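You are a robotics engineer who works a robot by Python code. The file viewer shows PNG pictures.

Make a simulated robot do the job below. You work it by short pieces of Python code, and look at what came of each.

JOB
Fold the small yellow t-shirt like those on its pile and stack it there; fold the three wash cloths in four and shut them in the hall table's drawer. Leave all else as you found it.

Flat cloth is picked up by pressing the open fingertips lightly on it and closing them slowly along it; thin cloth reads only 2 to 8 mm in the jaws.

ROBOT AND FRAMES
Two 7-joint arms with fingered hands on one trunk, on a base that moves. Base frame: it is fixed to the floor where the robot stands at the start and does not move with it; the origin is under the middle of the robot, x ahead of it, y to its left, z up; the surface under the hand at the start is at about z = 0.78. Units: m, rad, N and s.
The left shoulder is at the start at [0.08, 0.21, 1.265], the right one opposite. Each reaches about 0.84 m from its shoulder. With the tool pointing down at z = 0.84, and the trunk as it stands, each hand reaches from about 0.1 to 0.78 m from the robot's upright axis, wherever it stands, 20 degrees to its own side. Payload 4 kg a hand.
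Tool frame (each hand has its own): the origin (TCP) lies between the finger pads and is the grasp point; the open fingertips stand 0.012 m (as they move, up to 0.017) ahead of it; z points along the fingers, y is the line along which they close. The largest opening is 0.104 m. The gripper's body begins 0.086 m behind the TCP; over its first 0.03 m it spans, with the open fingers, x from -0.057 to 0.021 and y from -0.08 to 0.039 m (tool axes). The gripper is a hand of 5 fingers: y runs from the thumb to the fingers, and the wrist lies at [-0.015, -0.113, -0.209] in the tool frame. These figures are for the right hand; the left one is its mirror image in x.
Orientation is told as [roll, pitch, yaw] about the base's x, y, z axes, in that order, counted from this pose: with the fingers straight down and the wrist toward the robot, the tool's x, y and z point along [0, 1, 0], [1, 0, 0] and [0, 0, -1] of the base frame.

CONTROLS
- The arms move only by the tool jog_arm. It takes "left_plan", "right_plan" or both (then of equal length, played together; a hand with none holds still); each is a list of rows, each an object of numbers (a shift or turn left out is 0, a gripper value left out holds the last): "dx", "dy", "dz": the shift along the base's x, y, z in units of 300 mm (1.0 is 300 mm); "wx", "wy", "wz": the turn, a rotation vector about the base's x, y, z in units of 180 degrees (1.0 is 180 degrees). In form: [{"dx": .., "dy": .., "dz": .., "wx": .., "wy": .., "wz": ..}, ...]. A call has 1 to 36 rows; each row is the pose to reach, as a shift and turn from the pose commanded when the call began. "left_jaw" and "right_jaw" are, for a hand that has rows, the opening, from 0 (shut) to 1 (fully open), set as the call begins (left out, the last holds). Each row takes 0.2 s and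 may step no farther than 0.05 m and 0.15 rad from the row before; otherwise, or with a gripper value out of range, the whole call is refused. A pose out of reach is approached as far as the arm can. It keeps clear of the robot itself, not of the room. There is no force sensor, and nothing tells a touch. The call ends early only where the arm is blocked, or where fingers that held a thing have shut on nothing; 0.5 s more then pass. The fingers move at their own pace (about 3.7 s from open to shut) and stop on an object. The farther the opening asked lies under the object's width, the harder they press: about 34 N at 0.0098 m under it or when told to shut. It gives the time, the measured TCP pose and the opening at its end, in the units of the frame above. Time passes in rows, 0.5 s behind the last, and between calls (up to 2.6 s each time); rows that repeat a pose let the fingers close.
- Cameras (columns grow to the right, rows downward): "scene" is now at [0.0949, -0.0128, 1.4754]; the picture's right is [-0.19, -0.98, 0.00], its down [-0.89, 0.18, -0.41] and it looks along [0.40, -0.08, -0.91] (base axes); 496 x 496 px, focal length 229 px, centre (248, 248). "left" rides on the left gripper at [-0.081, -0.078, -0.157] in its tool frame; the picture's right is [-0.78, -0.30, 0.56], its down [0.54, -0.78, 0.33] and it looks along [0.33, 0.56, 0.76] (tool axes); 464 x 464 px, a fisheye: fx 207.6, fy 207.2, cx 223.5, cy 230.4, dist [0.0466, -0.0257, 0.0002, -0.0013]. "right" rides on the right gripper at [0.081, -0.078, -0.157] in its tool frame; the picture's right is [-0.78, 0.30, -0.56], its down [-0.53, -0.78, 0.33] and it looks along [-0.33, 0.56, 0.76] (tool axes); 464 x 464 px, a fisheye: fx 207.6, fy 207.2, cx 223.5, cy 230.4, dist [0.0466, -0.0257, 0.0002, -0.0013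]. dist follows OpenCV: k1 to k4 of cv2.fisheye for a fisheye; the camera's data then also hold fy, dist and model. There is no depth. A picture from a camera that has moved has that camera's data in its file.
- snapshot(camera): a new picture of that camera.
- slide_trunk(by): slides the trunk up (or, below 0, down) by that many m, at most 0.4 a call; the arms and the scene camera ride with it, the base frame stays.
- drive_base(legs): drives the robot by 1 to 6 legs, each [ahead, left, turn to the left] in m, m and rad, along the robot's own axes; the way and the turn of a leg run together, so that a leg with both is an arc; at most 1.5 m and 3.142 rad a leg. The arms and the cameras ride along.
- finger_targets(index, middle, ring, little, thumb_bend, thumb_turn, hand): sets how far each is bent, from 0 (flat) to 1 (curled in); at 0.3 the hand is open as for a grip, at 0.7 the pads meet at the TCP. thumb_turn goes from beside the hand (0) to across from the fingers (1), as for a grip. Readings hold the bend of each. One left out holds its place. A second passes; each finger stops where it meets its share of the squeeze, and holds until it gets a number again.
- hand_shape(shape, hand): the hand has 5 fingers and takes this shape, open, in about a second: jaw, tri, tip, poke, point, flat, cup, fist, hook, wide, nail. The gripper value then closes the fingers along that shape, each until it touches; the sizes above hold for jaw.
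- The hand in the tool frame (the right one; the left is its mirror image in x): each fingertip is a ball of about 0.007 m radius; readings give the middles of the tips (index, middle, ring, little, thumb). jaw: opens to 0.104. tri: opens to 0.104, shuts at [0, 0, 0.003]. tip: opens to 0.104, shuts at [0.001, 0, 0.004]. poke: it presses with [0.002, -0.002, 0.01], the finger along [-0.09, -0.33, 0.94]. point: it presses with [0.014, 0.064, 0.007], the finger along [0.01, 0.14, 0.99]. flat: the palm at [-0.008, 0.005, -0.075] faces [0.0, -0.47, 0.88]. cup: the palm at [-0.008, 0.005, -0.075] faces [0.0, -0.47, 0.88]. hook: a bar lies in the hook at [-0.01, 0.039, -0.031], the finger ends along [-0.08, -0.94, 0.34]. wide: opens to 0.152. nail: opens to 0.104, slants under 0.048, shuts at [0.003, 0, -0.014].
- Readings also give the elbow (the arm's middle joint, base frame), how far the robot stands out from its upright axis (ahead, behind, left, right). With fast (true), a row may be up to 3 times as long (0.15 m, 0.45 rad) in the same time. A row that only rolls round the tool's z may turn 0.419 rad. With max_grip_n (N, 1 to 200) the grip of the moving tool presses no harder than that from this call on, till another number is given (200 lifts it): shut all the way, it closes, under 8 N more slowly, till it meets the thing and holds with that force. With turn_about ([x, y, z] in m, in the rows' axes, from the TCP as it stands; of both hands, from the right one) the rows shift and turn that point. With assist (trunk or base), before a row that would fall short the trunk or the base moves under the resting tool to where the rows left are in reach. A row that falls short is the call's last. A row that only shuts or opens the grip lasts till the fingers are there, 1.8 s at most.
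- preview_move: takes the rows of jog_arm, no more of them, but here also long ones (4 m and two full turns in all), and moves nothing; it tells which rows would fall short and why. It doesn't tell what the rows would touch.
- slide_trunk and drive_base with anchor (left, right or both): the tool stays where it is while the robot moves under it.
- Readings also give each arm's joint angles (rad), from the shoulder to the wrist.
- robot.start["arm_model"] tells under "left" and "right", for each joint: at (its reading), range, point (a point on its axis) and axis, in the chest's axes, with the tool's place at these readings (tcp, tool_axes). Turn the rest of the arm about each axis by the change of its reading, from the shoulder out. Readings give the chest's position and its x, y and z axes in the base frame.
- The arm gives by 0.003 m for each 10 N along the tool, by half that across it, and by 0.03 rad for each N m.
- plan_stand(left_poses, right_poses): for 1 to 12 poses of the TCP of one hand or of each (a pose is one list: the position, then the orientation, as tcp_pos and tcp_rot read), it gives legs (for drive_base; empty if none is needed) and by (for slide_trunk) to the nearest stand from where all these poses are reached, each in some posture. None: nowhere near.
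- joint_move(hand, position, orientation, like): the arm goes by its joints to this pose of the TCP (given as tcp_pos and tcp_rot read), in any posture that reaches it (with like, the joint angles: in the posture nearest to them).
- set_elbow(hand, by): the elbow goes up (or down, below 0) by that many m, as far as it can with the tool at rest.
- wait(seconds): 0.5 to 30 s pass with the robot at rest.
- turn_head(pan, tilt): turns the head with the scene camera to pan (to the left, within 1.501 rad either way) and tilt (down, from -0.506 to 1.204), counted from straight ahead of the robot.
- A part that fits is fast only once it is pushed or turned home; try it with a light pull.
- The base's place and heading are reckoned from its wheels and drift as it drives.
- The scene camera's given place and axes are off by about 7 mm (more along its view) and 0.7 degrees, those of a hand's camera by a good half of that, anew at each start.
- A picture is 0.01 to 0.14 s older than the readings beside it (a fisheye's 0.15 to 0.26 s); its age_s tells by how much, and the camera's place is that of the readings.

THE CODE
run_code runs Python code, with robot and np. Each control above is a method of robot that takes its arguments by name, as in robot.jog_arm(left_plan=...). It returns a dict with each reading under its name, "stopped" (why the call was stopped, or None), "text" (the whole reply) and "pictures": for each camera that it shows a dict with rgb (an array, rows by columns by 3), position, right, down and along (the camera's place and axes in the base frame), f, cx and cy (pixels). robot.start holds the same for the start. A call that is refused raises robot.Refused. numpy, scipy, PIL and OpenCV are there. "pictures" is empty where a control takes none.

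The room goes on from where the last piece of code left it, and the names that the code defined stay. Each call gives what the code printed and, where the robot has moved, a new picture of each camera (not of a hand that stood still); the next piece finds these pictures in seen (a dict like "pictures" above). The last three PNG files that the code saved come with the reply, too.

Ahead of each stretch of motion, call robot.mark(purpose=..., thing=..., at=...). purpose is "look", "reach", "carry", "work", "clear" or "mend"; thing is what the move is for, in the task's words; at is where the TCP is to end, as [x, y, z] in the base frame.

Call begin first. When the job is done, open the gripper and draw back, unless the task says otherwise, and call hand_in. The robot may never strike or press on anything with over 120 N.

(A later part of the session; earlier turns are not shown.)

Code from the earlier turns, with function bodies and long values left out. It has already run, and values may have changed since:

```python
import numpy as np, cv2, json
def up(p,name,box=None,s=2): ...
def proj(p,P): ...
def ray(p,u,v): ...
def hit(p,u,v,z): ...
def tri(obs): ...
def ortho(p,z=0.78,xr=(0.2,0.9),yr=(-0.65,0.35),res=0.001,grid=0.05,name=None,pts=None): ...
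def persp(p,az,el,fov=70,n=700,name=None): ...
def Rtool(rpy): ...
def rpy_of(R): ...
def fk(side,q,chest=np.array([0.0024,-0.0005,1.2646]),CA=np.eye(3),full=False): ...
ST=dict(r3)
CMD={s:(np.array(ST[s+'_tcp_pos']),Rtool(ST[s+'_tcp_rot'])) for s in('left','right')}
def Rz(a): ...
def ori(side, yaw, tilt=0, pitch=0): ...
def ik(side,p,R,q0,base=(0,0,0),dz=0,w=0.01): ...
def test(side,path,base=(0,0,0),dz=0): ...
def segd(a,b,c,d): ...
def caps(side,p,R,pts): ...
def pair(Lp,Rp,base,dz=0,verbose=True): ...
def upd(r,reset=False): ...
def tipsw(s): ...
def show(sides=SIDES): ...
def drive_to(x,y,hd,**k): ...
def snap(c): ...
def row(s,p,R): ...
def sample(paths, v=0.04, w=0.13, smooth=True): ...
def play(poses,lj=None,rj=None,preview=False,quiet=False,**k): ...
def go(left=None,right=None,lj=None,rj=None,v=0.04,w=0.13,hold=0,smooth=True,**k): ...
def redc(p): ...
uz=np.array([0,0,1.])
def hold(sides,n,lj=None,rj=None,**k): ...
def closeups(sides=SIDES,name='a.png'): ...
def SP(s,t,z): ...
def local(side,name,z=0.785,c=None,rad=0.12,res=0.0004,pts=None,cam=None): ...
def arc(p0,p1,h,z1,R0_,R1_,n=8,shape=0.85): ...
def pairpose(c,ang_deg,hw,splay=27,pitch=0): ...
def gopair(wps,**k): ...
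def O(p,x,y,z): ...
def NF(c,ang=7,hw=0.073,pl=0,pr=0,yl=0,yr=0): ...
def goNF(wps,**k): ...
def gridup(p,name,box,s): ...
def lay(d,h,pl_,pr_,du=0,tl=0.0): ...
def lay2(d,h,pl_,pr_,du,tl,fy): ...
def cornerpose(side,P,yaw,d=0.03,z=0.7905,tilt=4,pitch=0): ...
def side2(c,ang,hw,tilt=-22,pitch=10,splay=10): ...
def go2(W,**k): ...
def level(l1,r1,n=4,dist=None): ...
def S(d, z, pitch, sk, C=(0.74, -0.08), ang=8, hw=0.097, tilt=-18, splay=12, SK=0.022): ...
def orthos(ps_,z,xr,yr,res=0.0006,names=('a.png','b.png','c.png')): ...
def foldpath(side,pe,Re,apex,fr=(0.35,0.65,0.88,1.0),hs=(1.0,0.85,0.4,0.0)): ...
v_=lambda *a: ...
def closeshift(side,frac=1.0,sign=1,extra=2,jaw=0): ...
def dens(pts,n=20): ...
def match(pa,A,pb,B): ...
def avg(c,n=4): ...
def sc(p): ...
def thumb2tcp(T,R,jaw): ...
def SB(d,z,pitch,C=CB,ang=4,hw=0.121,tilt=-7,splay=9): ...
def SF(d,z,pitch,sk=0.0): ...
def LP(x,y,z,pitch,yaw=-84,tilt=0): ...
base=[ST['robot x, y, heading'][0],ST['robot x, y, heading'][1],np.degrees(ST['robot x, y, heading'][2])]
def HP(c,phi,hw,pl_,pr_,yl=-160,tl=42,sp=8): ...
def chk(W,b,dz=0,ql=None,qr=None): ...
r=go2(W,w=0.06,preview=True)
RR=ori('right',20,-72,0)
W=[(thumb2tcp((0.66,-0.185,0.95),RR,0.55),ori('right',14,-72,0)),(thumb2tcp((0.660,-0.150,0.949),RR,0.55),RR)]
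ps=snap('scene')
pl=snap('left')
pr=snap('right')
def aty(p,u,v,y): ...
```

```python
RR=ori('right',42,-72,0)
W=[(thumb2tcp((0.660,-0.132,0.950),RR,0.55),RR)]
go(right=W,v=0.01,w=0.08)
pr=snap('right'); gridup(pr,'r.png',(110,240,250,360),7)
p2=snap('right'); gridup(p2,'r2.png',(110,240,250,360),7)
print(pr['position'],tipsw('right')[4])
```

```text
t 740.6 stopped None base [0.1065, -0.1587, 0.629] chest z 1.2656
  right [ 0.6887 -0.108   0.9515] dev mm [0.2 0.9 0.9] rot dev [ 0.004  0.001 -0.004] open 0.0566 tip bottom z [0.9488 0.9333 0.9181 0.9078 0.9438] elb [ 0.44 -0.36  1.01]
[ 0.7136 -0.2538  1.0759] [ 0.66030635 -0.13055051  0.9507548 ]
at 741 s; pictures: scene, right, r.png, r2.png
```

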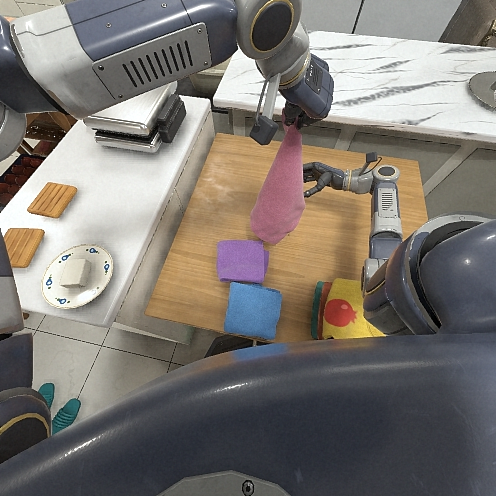

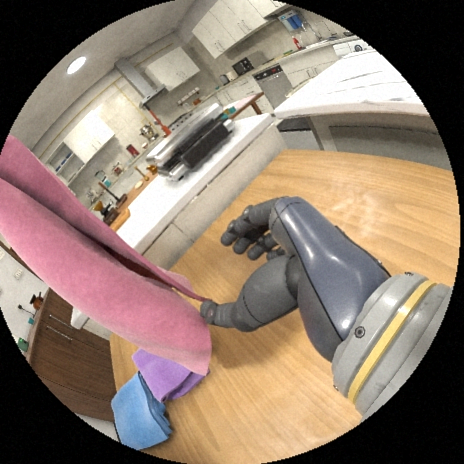

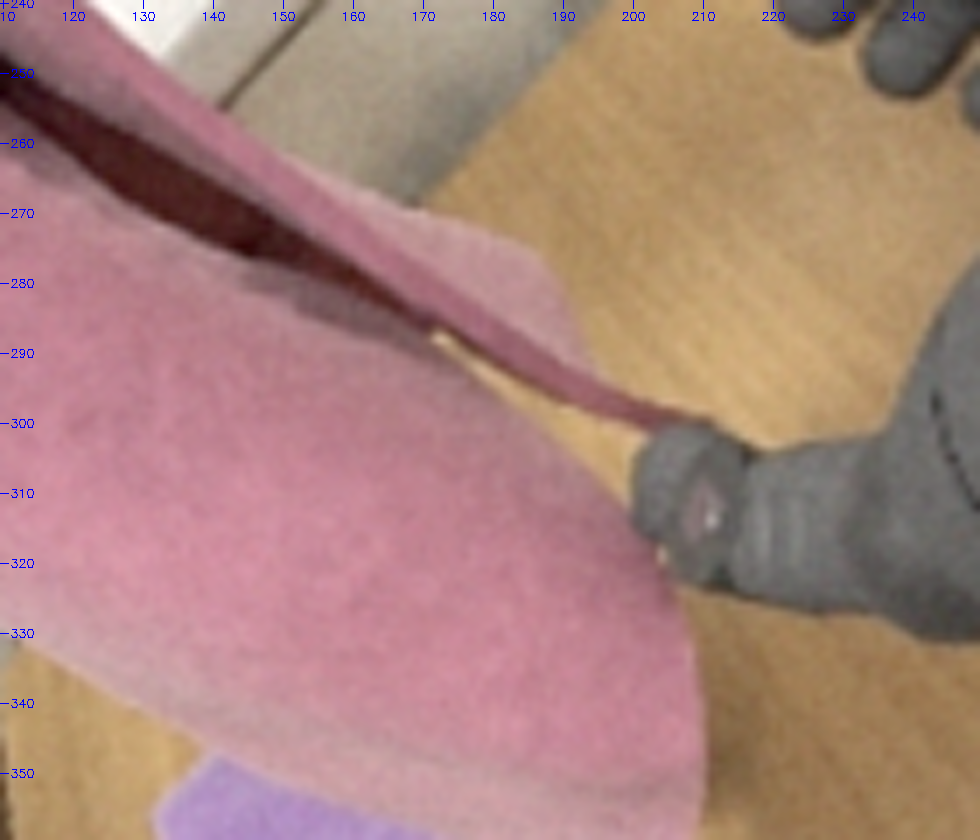

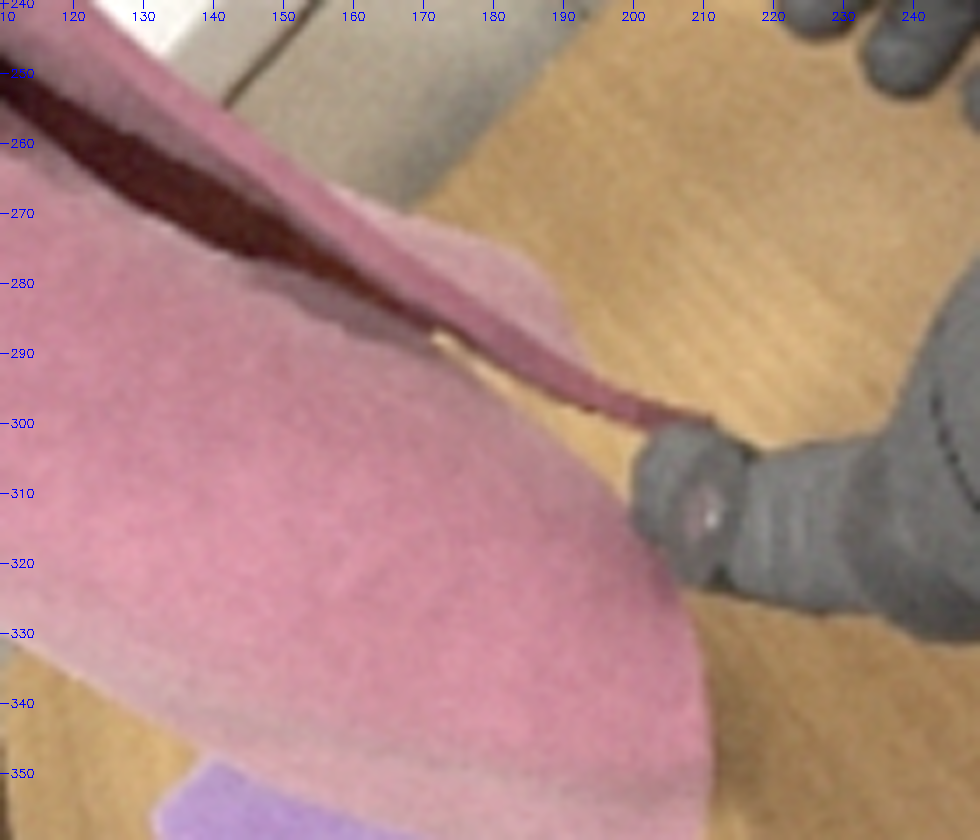

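```python
Rprev=ori('right',20,-72,0); pp_=dict(pr); Rd=Rz(-22)
pp_['position']=np.array([0.6644,-0.2818,1.0752])
for k in ('right','down','along'): pp_[k]=Rd@np.array(pr[k])
X=tri([(pp_,194,301),(pr,211,300)]); print('tip',X)
for px in ((197,297),(185,291),(170,281),(150,266)): print('edge',px,aty(pr,*px,X[0][1]+0.002).round(3))
for px in ((205,322),(195,307),(183,297),(172,290),(160,287),(140,276)): print('A sheet',px,aty(pr,*px,-0.125).round(3),aty(pr,*px,-0.10).round(3))
for T in ((0.648,-0.122,0.946),(0.640,-0.110,0.945),(0.636,-0.095,0.945),(0.634,-0.083,0.945)): print(T,proj(pr,T).round(0))
```

```text
tip (array([ 0.65554643, -0.10672225,  0.92845629]), [0.0013, 0.0013])
edge (197, 297) [ 0.649 -0.105  0.941]
edge (185, 291) [ 0.648 -0.105  0.957]
edge (170, 281) [ 0.648 -0.105  0.977]
edge (150, 266) [ 0.648 -0.105  1.001]
A sheet (205, 322) [ 0.64  -0.125  0.928] [ 0.626 -0.1    0.899]
A sheet (195, 307) [ 0.649 -0.125  0.952] [ 0.636 -0.1    0.928]
A sheet (183, 297) [ 0.651 -0.125  0.97 ] [ 0.639 -0.1    0.949]
A sheet (172, 290) [ 0.651 -0.125  0.983] [ 0.639 -0.1    0.965]
A sheet (160, 287) [ 0.647 -0.125  0.993] [ 0.635 -0.1    0.976]
A sheet (140, 276) [ 0.646 -0.125  1.012] [ 0.633 -0.1    0.999]
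(0.648, -0.122, 0.946) [198. 308.]
(0.64, -0.11, 0.945) [189. 305.]
(0.636, -0.095, 0.945) [183. 297.]
(0.634, -0.083, 0.945) [179. 291.]
at 741 s; pictures: none, as the robot has not moved
```

```python
RR=ori('right',36,-72,0)
W=[(thumb2tcp((0.646,-0.123,0.948),RR,0.55),ori('right',41,-72,0)),(thumb2tcp((0.637,-0.108,0.947),RR,0.55),ori('right',39,-72,0)),(thumb2tcp((0.634,-0.085,0.947),RR,0.55),RR)]
robot.mark(purpose='reach',thing='pink wash cloth, second corner',at=W[-1][0].tolist())
go(right=W,v=0.009,w=0.08)
pr=snap('right'); gridup(pr,'r.png',(120,230,260,360),7)
print(tipsw('right')[4])
```

```text
t 742.7 stopped None base [0.1065, -0.1587, 0.629] chest z 1.2658
  right [ 0.6646 -0.0641  0.9479] dev mm [-0.1  0.9  0.3] rot dev [-0.004 -0.001  0.002] open 0.0566 tip bottom z [0.945  0.9296 0.9144 0.9042 0.9403] elb [ 0.39 -0.34  0.99]
[ 0.63411713 -0.08373916  0.94728496]
at 743 s; pictures: scene, right, r.png
```

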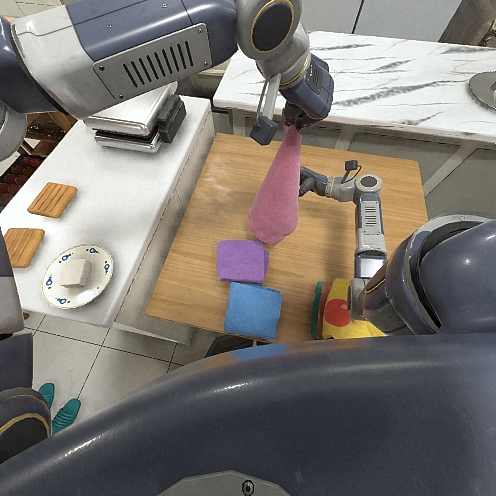

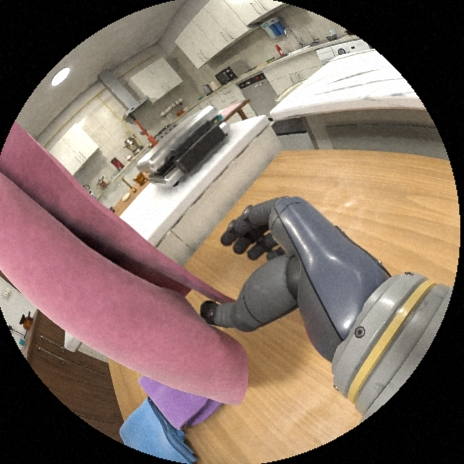

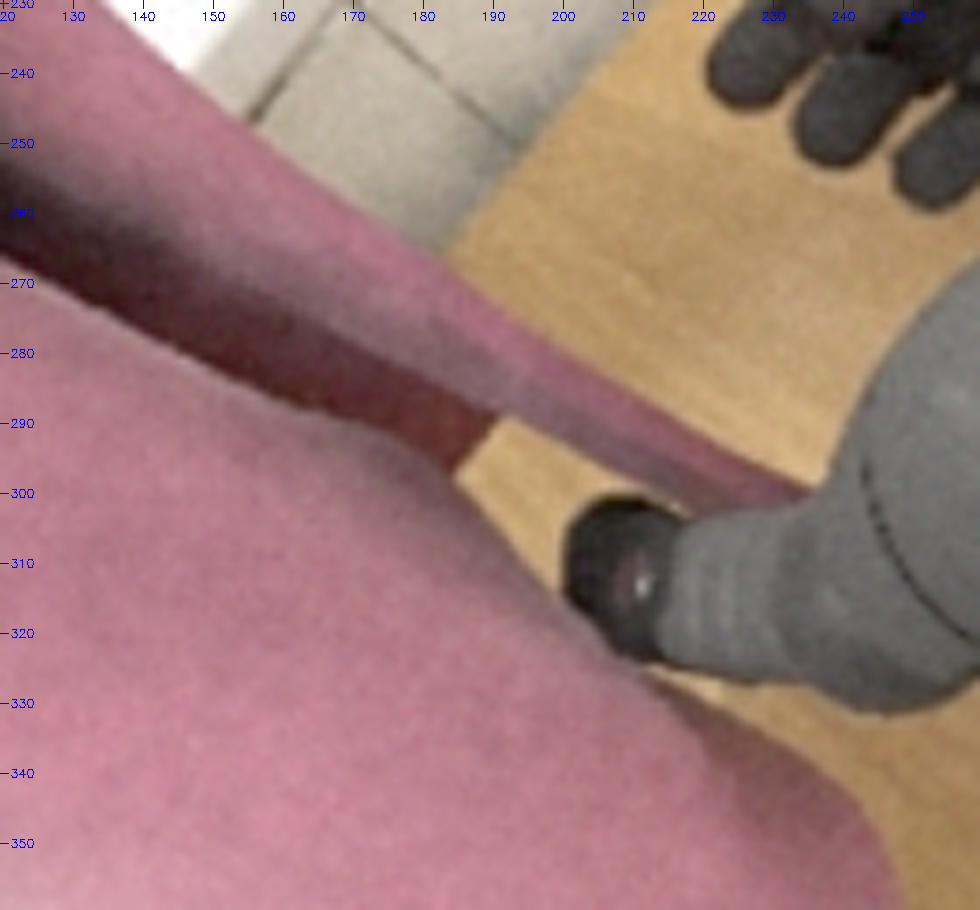

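```python
pr=snap('right'); gridup(pr,'r.png',(150,250,260,340),9)
print(pr['position'])
for px in ((236,301),(242,303)): print(px,hit(pr,*px,0.928).round(3))
for px in ((212,298),(200,292),(192,289)): print('bottom',px,hit(pr,*px,0.928).round(3),hit(pr,*px,0.932).round(3))
print(proj(pr,(0.6555,-0.107,0.928)),proj(pr,(0.648,-0.105,0.95)),proj(pr,(0.648,-0.105,0.98)),proj(pr,(0.648,-0.095,0.95)),proj(pr,(0.648,-0.095,0.98)))
```

```text
[ 0.6747 -0.2109  1.0734]
(236, 301) [ 0.652 -0.088  0.928]
(242, 303) [ 0.655 -0.095  0.928]
bottom (212, 298) [ 0.636 -0.064  0.928] [ 0.637 -0.068  0.932]
bottom (200, 292) [ 0.628 -0.044  0.928] [ 0.63  -0.049  0.932]
bottom (192, 289) [ 0.622 -0.031  0.928] [ 0.624 -0.036  0.932]
[249.75925743 311.03225942] [227.99090811 306.44277386] [203.71410018 289.85984019] [222.23205882 298.9567568 ] [198.49305466 282.02791392]
at 744 s; pictures: r.png
```

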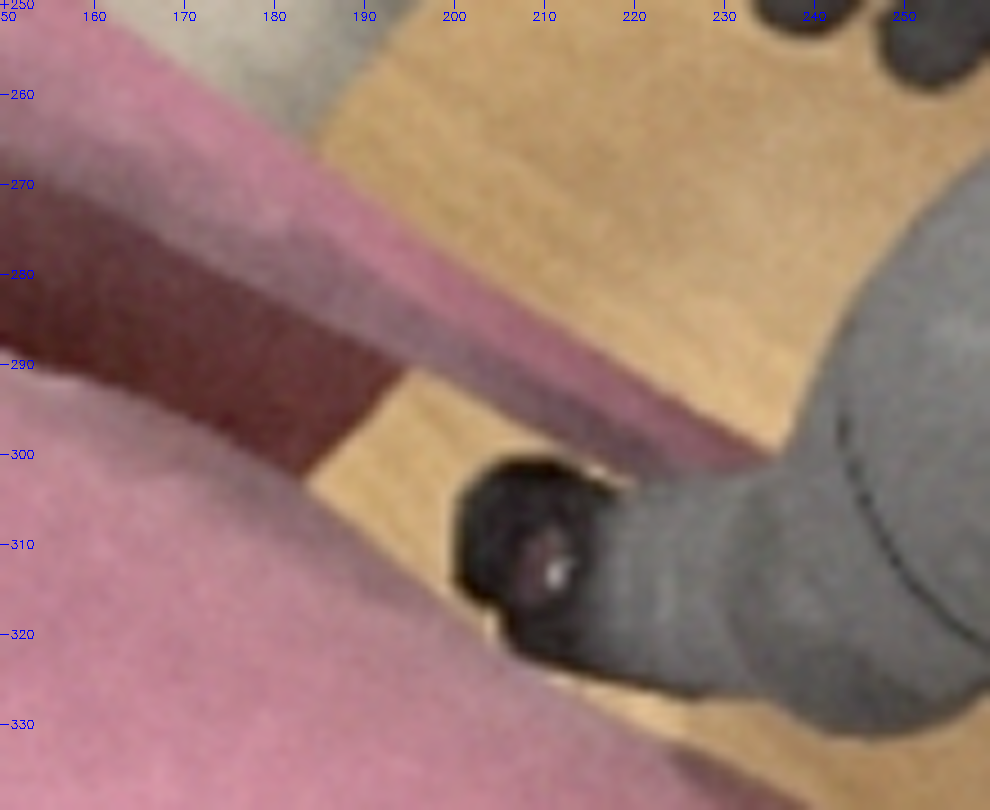

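```python
P3=v_(0.639,-0.070,0.947); p0_,R0_=CMD['right']; dz_=v_(-0.0034,0.0072,0)
rows=[(p0_+dz_*min(1,u*4)+(P3-dz_-p0_)*u,R0_) for u in np.linspace(0,1,12)[1:]]+[(P3,R0_)]*2
play({'right':rows},None,0)
print(np.array(ST['right_fingertips']).round(4))
pr=snap('right'); gridup(pr,'r.png',(140,220,270,340),7)
print(np.linalg.norm(CMD['left'][0]-CMD['right'][0]))
```

```text
t 746.9 stopped None base [0.1065, -0.1587, 0.629] chest z 1.2658
  right [ 0.6391 -0.0687  0.9471] dev mm [0.1 1.3 0.1] rot dev [-0.003  0.001  0.002] open 0.0 tip bottom z [0.9439 0.9289 0.9133 0.9024 0.9385] elb [ 0.37 -0.34  0.98]
[[ 0.0059  0.004   0.0059]
 [-0.0103  0.0049  0.0046]
 [-0.0283 -0.0002 -0.0003]
 [-0.0434  0.002  -0.0115]
 [-0.0002 -0.0081  0.0045]]
0.2541357904743053
at 747 s; pictures: scene, right, r.png
```

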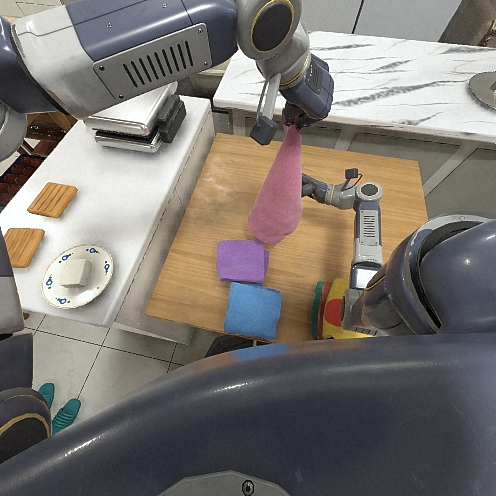

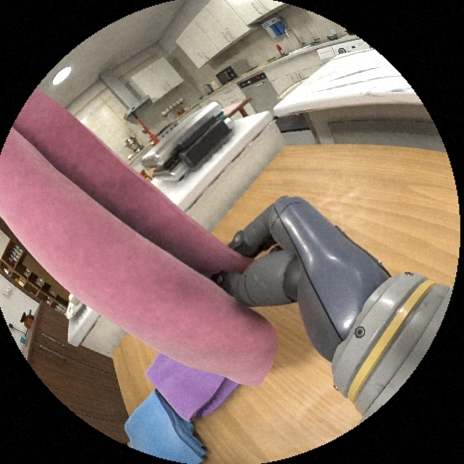

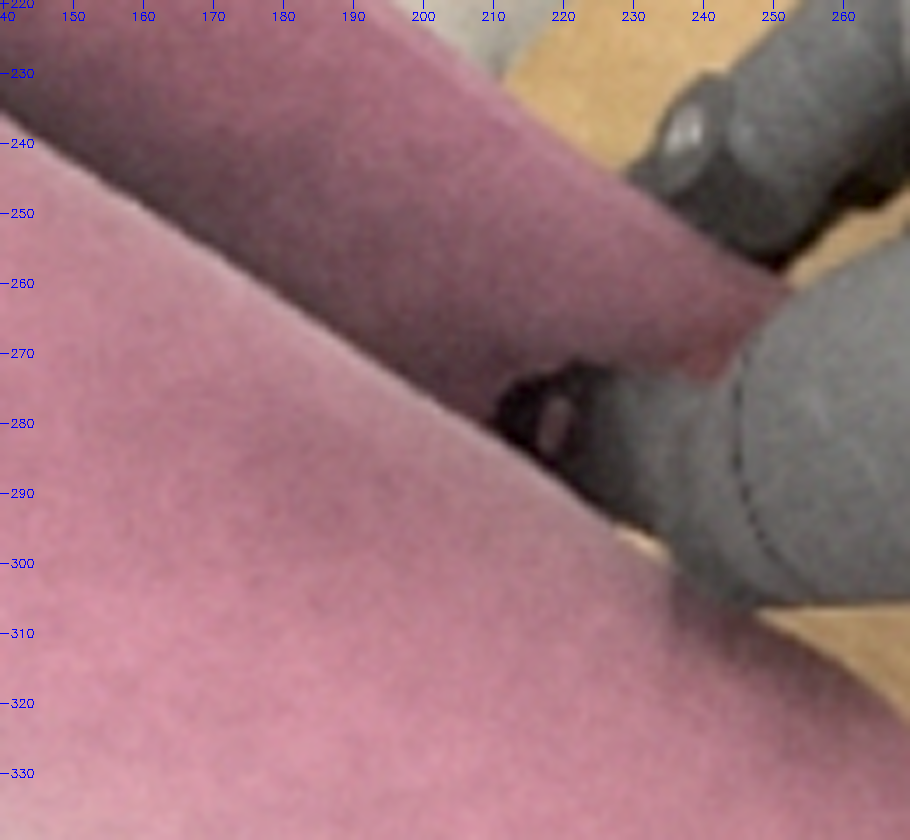

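```python
PHI=40; CP=np.array([0.65,-0.245,0]); uP=Rz(PHI)@np.array([1.,0,0]); vP=Rz(PHI)@np.array([0,1.,0])
def PP(d,z,pl_,pr_,hw=0.122,tl=48,off=0,sk=0):
    l,r=HP(CP+d*uP+off*vP+z*uz,PHI,hw,pl_,pr_,yl=-163,tl=tl)
    return (l[0]+uP*sk/2,l[1]),(r[0]-uP*sk/2,r[1])
Wl=level(*PP(0,1.085,0,0),n=5); W2=[]
for i,(l,r) in enumerate(Wl):
    c=(l[0]+r[0])/2; d=l[0]-r[0]; d=d/np.linalg.norm(d)*(0.236 if i<4 else 0.24)
    W2.append(((c+d/2,l[1]),(c-d/2,r[1])))
Wlay=[PP(0.014,1.06,8,-8),PP(0.045,1.037,8,-10),PP(0.105,0.987,0,-8),PP(0.175,0.925,-10,0),PP(0.15,0.905,-14,8),PP(0.105,0.88,-18,17),PP(0.062,0.845,-20,22),PP(0.04,0.813,-20,22)]
pair([w[0] for w in W2+Wlay],[w[1] for w in W2+Wlay],base)
r=go2(W2+Wlay,preview=True)
```

```text
gap 0.128 | l e0.000 a0.00 ext0.45 q6 -0.96 elb[0.29 0.22 1.34] | r e0.000 a0.00 ext0.45 q6 -1.55 elb[ 0.4  -0.36  0.99]
  gap 0.138 | l e0.000 a0.00 ext0.43 q6 -0.91 elb[0.28 0.24 1.3 ] | r e0.000 a0.00 ext0.45 q6 -1.64 elb[ 0.42 -0.39  1.02]
  gap 0.150 | l e0.000 a0.00 ext0.43 q6 -0.89 elb[0.28 0.25 1.26] | r e0.000 a0.00 ext0.45 q6 -1.71 elb[ 0.44 -0.42  1.04]
  gap 0.163 | l e0.000 a0.00 ext0.44 q6 -0.93 elb[0.28 0.24 1.22] | r e0.000 a0.00 ext0.44 q6 -1.75 elb[ 0.45 -0.45  1.07]
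  gap 0.179 | l e0.000 a0.00 ext0.47 q6 -1.01 elb[0.29 0.21 1.18] | r e0.000 a0.00 ext0.42 q6 -1.79 elb[ 0.45 -0.47  1.09]
  gap 0.183 | l e0.000 a0.00 ext0.51 q6 -1.17 elb[0.29 0.2  1.16] | r e0.000 a0.00 ext0.44 q6 -1.79 elb[ 0.47 -0.46  1.11]
  gap 0.183 | l e0.000 a0.00 ext0.53 q6 -1.23 elb[0.3  0.18 1.16] | r e0.000 a0.00 ext0.46 q6 -1.72 elb[ 0.49 -0.45  1.11]
  gap 0.181 | l e0.000 a0.00 ext0.56 q6 -1.18 elb[0.3  0.17 1.16] | r e0.000 a0.00 ext0.50 q6 -1.52 elb[ 0.51 -0.42  1.11]
  gap 0.180 | l e0.000 a0.00 ext0.60 q6 -1.13 elb[0.32 0.11 1.16] | r e0.000 a0.00 ext0.54 q6 -1.23 elb[ 0.52 -0.38  1.1 ]
  gap 0.179 | l e0.000 a0.00 ext0.57 q6 -0.91 elb[0.3  0.15 1.13] | r e0.000 a0.00 ext0.52 q6 -1.17 elb[ 0.48 -0.39  1.06]
  gap 0.178 | l e0.000 a0.00 ext0.54 q6 -0.69 elb[0.28 0.17 1.11] | r e0.000 a0.00 ext0.50 q6 -1.16 elb[ 0.42 -0.39  1.02]
  gap 0.178 | l e0.000 a0.00 ext0.52 q6 -0.52 elb[0.26 0.18 1.1 ] | r e0.000 a0.00 ext0.50 q6 -1.19 elb[ 0.39 -0.39  1.  ]
  gap 0.178 | l e0.000 a0.00 ext0.53 q6 -0.46 elb[0.26 0.16 1.08] | r e0.000 a0.00 ext0.51 q6 -1.19 elb[ 0.38 -0.38  0.99]
20 rows: every row is in reach
left fingertips at the last pose, as now bent (base frame): [[0.6, -0.13, 0.803], [0.611, -0.132, 0.819], [0.617, -0.135, 0.834], [0.616, -0.141, 0.853], [0.603, -0.124, 0.811]]
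right fingertips at the last pose, as now bent (base frame): [[0.757, -0.303, 0.811], [0.771, -0.314, 0.809], [0.78, -0.331, 0.81], [0.79, -0.344, 0.82], [0.755, -0.315, 0.807]]
at 749 s; pictures: scene
```

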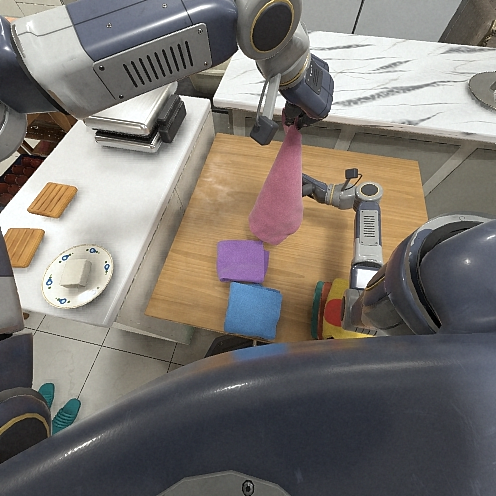

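```python
robot.mark(purpose='carry',thing='pink wash cloth, spread between both hands',at=W2[-1][1][0].tolist())
r=go2(W2,v=0.022,w=0.07)
pr=snap('right'); pl=snap('left'); ps=snap('scene')
up(pr,'r.png',(0,60,330,400),3); up(pl,'l.png',(134,100,464,400),3); gridup(ps,'s.png',(260,120,430,290),6)
```

```text
t 752.5 stopped None base [0.1065, -0.1587, 0.629] chest z 1.2651
  left [ 0.5728 -0.1535  1.0854] dev mm [-0.1 -0.4  0.4] rot dev [-0.002  0.003 -0.   ] open 0.0 tip bottom z [1.0698 1.084  1.098  1.1185 1.076 ] elb [0.29 0.22 1.18]
  right [ 0.7269 -0.336   1.0853] dev mm [-0.2  0.9  0.3] rot dev [-0.005 -0.003  0.003] open 0.0 tip bottom z [1.0737 1.0719 1.0753 1.0847 1.0751] elb [ 0.46 -0.47  1.09]
at 753 s; pictures: scene, right, left, r.png, l.png, s.png
```

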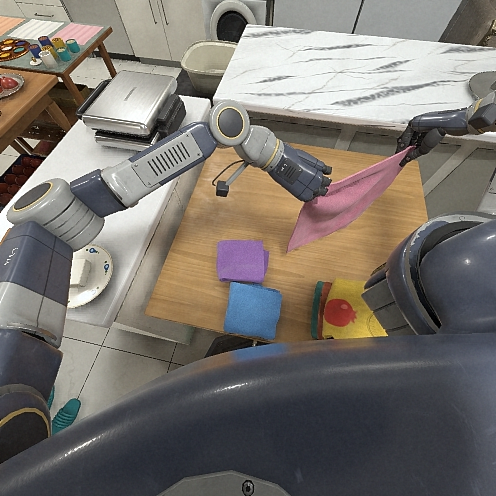

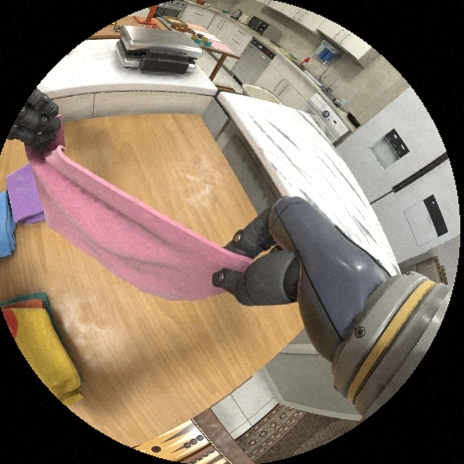

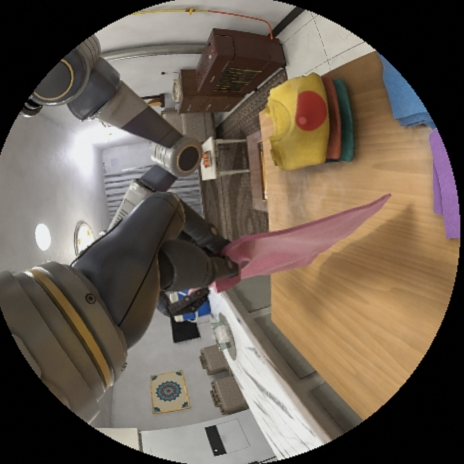

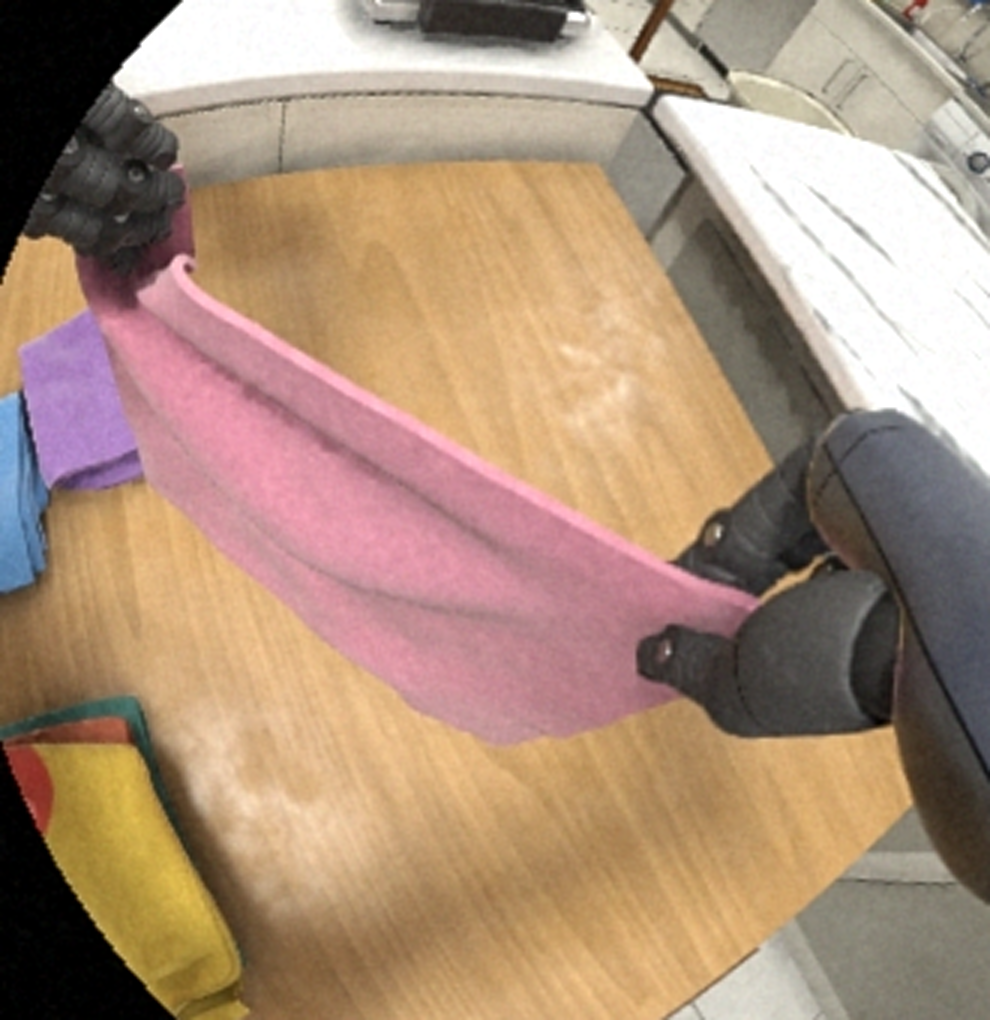

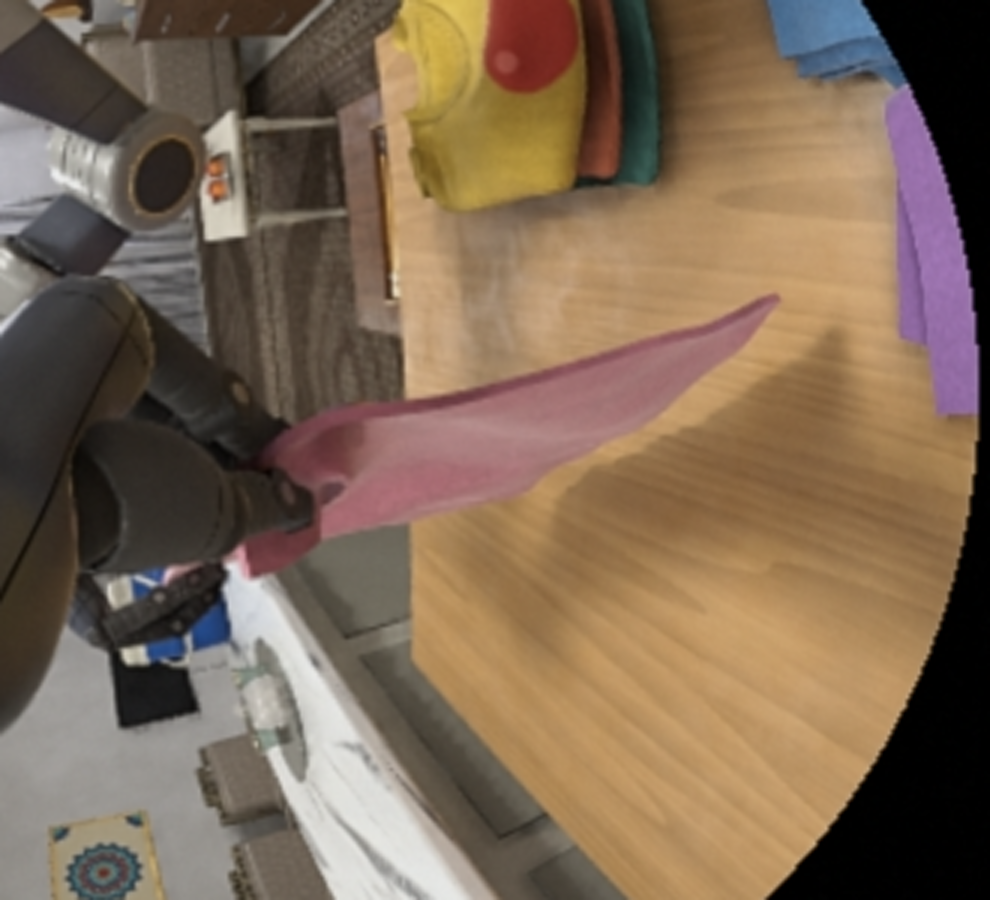

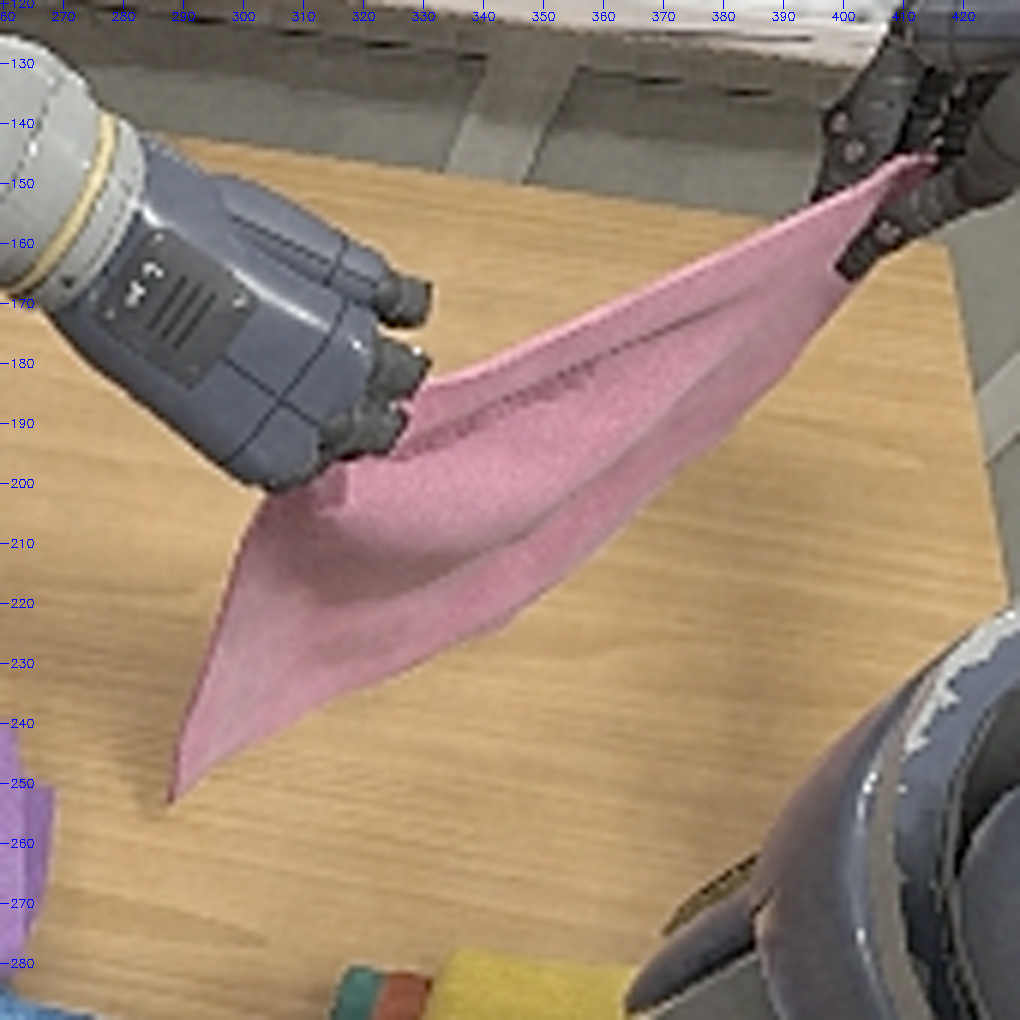

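```python
pr=snap('right'); pl=snap('left'); ps=snap('scene'); ps2=sc(ps)
gridup(pr,'r.png',(20,200,240,330),5); gridup(pl,'l.png',(200,180,410,310),5); gridup(ps,'s.png',(275,170,395,265),9)
print('A',tri([(pl,394,198),(ps2,287.5,253.5)]))
print('D',tri([(pr,167,308),(ps2,344,223)]),tri([(pl,310,265),(ps2,344,223)]))
```

```text
A (array([ 0.52911758, -0.14671177,  0.81981496]), [0.0028, 0.0028])
D (array([ 0.75769407, -0.34060652,  0.73211116]), [0.0212, 0.0212]) (array([ 0.69505033, -0.2922989 ,  0.8489304 ]), [0.014, 0.014])
at 756 s; pictures: r.png, l.png, s.png
```

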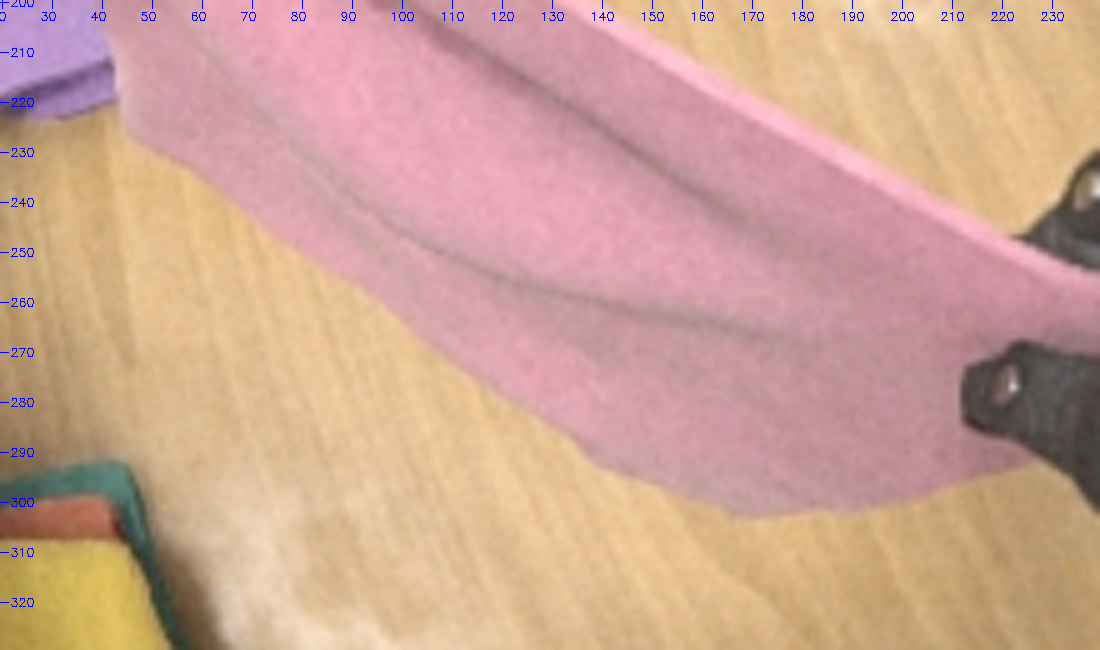

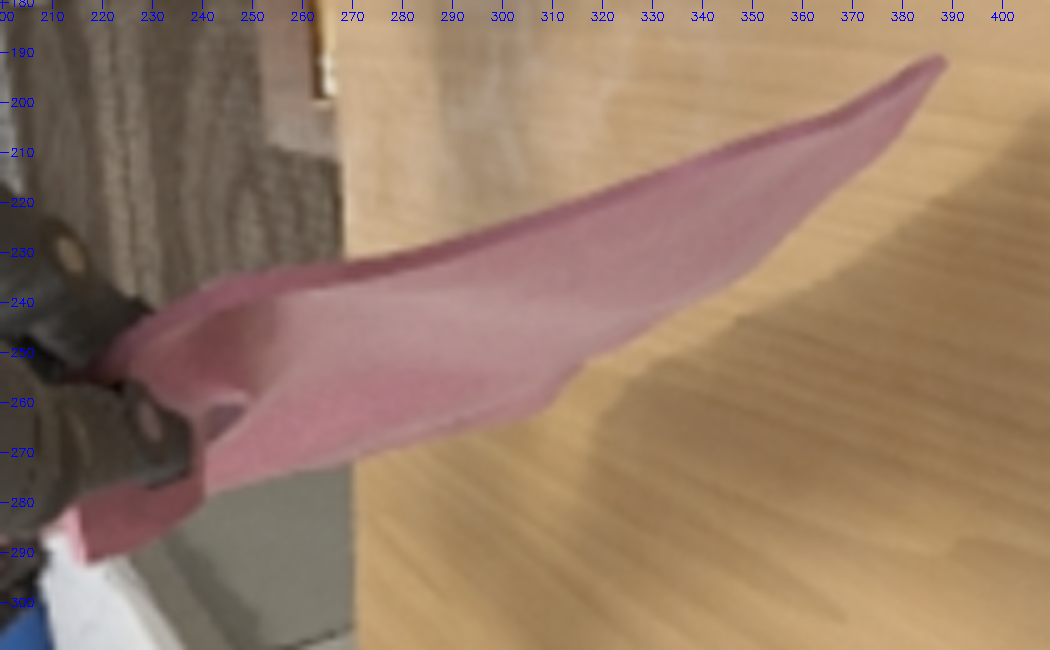

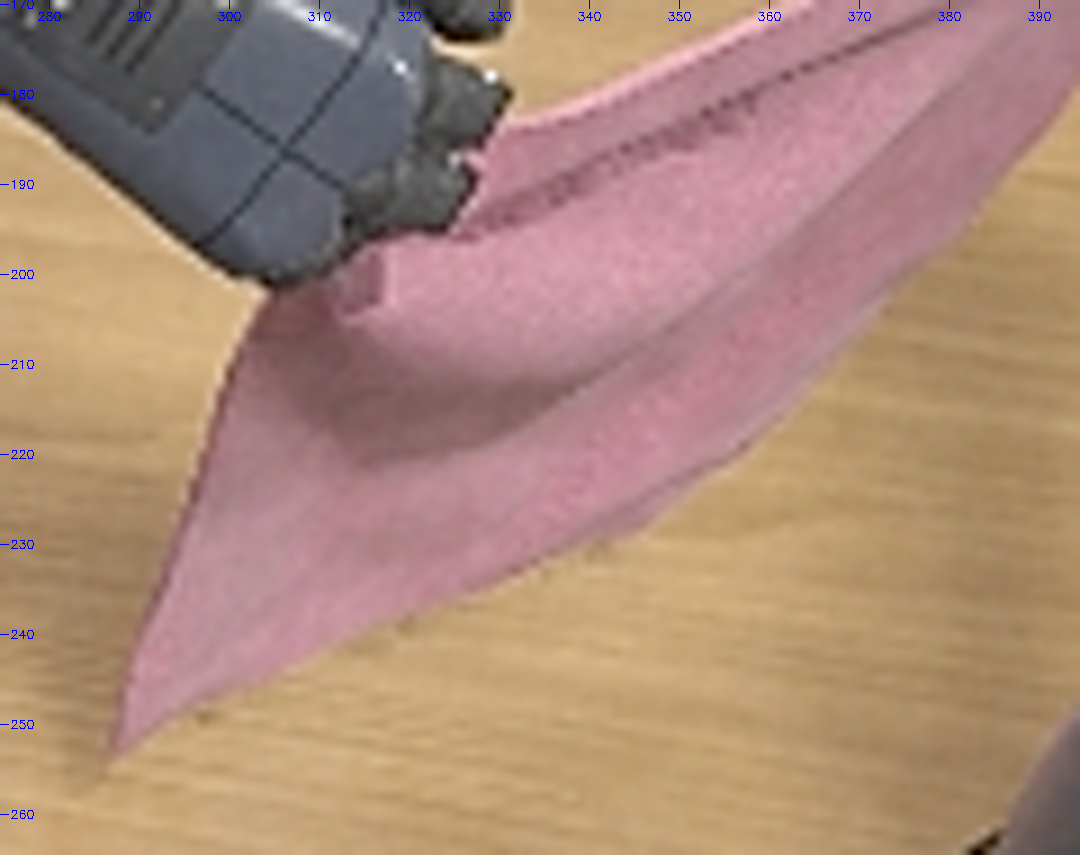

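```python
print(base)
ps=snap('scene'); pl=snap('left'); pr=snap('right')
from PIL import Image
Image.fromarray(ps['rgb']).resize((992,992)).save('s.png')
Image.fromarray(pl['rgb']).resize((928,928)).save('l.png')
Image.fromarray(pr['rgb']).resize((928,928)).save('r.png')
```

```text
[0.1065, -0.1587, np.float64(36.153636872754944)]
at 756 s; pictures: s.png, l.png, r.png
```

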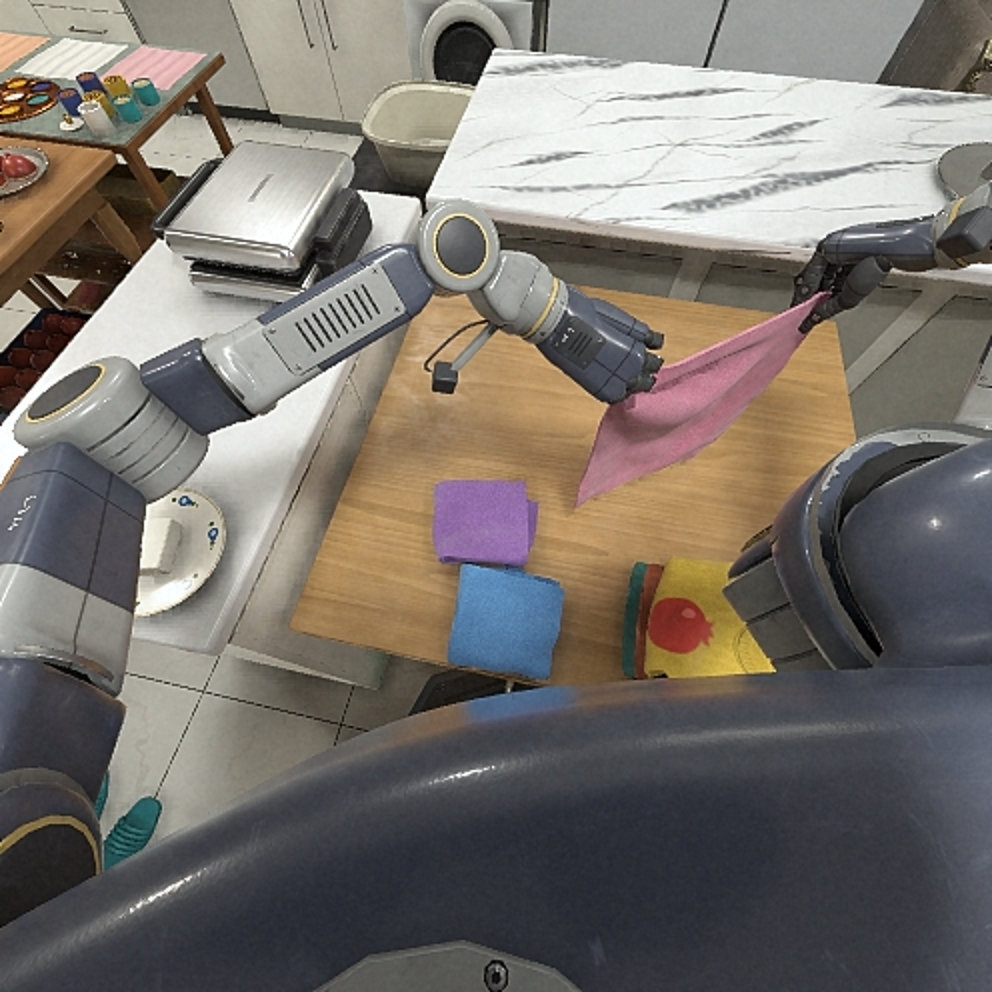

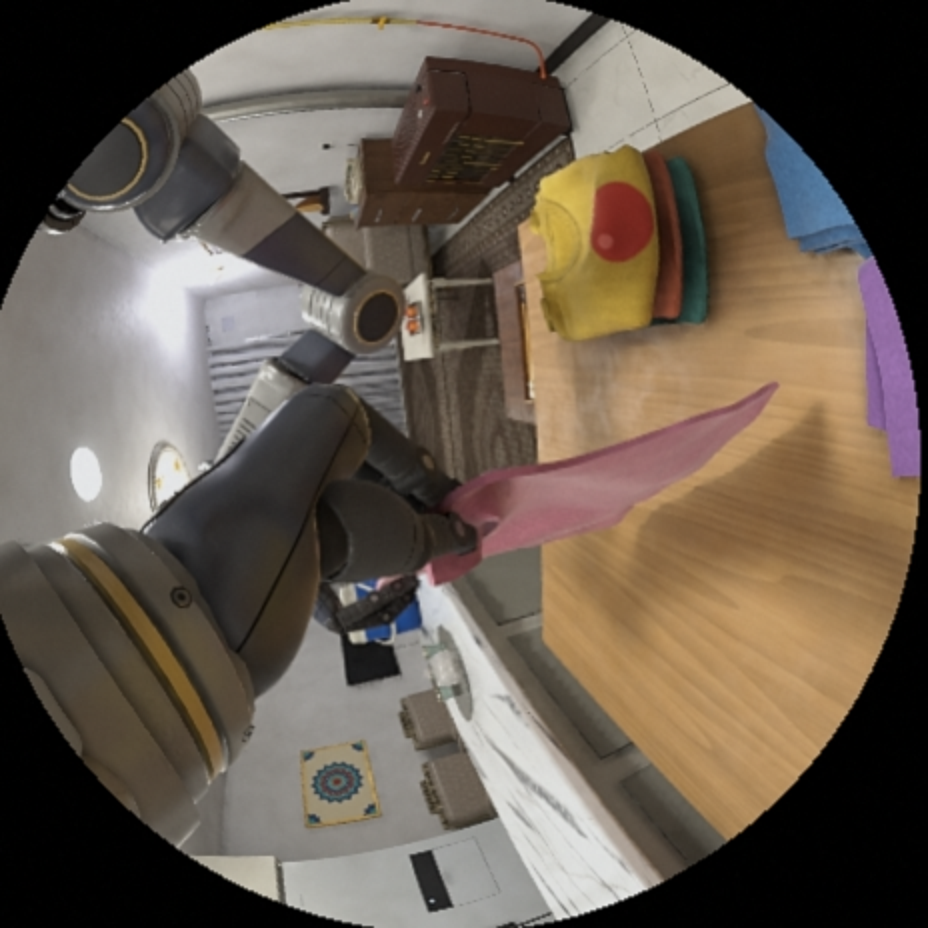

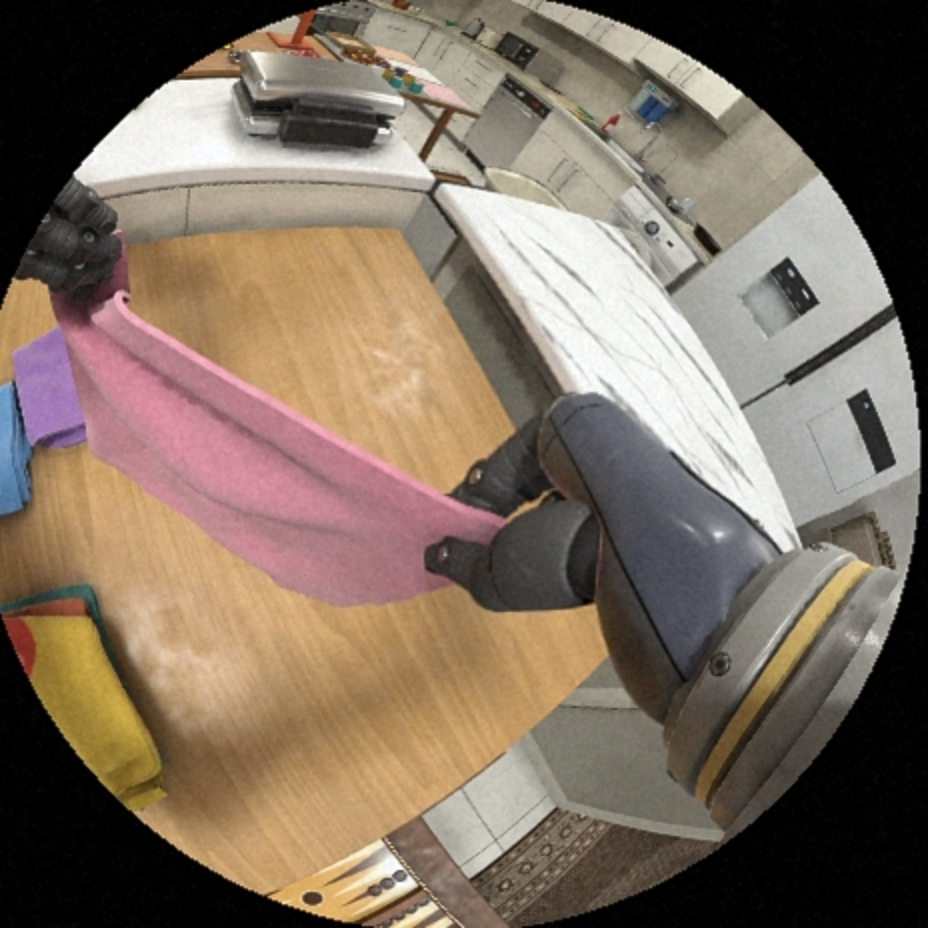

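```python
S_=sc(ps)
print(tri([(S_,288.5,252.5),(pl,388.5,191.5),(pr,45,226)]))
print(tri([(S_,345,228.5),(pl,310,260),(pr,140,293)]))
print(tri([(S_,362,215),(pr,168,302)]))
gridup(ps,'s.png',(270,130,430,270),6)
gridup(pr,'r.png',(20,130,270,320),4)
gridup(pl,'l.png',(200,170,400,310),5)
Wlay=[PP(0.014,1.06,8,-8,hw=0.12),PP(0.045,1.037,8,-10,hw=0.12),PP(0.105,0.987,0,-8,hw=0.12),PP(0.175,0.925,-10,0,hw=0.12)]
for w in Wlay: print(w[0][0],w[1][0])
```

```text
(array([ 0.51742019, -0.14774775,  0.84475306]), [0.0012, 0.0026, 0.0035])
(array([ 0.68743393, -0.30860364,  0.83415902]), [0.0161, 0.0206, 0.0089])
(array([ 0.7287071 , -0.34586921,  0.84686884]), [0.0022, 0.0022])
[ 0.58359011 -0.14407564  1.06      ] [ 0.73785914 -0.32792631  1.06      ]
[ 0.60733749 -0.12414922  1.037     ] [ 0.76160651 -0.30799989  1.037     ]
[ 0.65330015 -0.08558197  0.987     ] [ 0.80756918 -0.26943263  0.987     ]
[ 0.70692326 -0.04058684  0.925     ] [ 0.86119229 -0.2244375   0.925     ]
at 756 s; pictures: s.png, r.png, l.png
```

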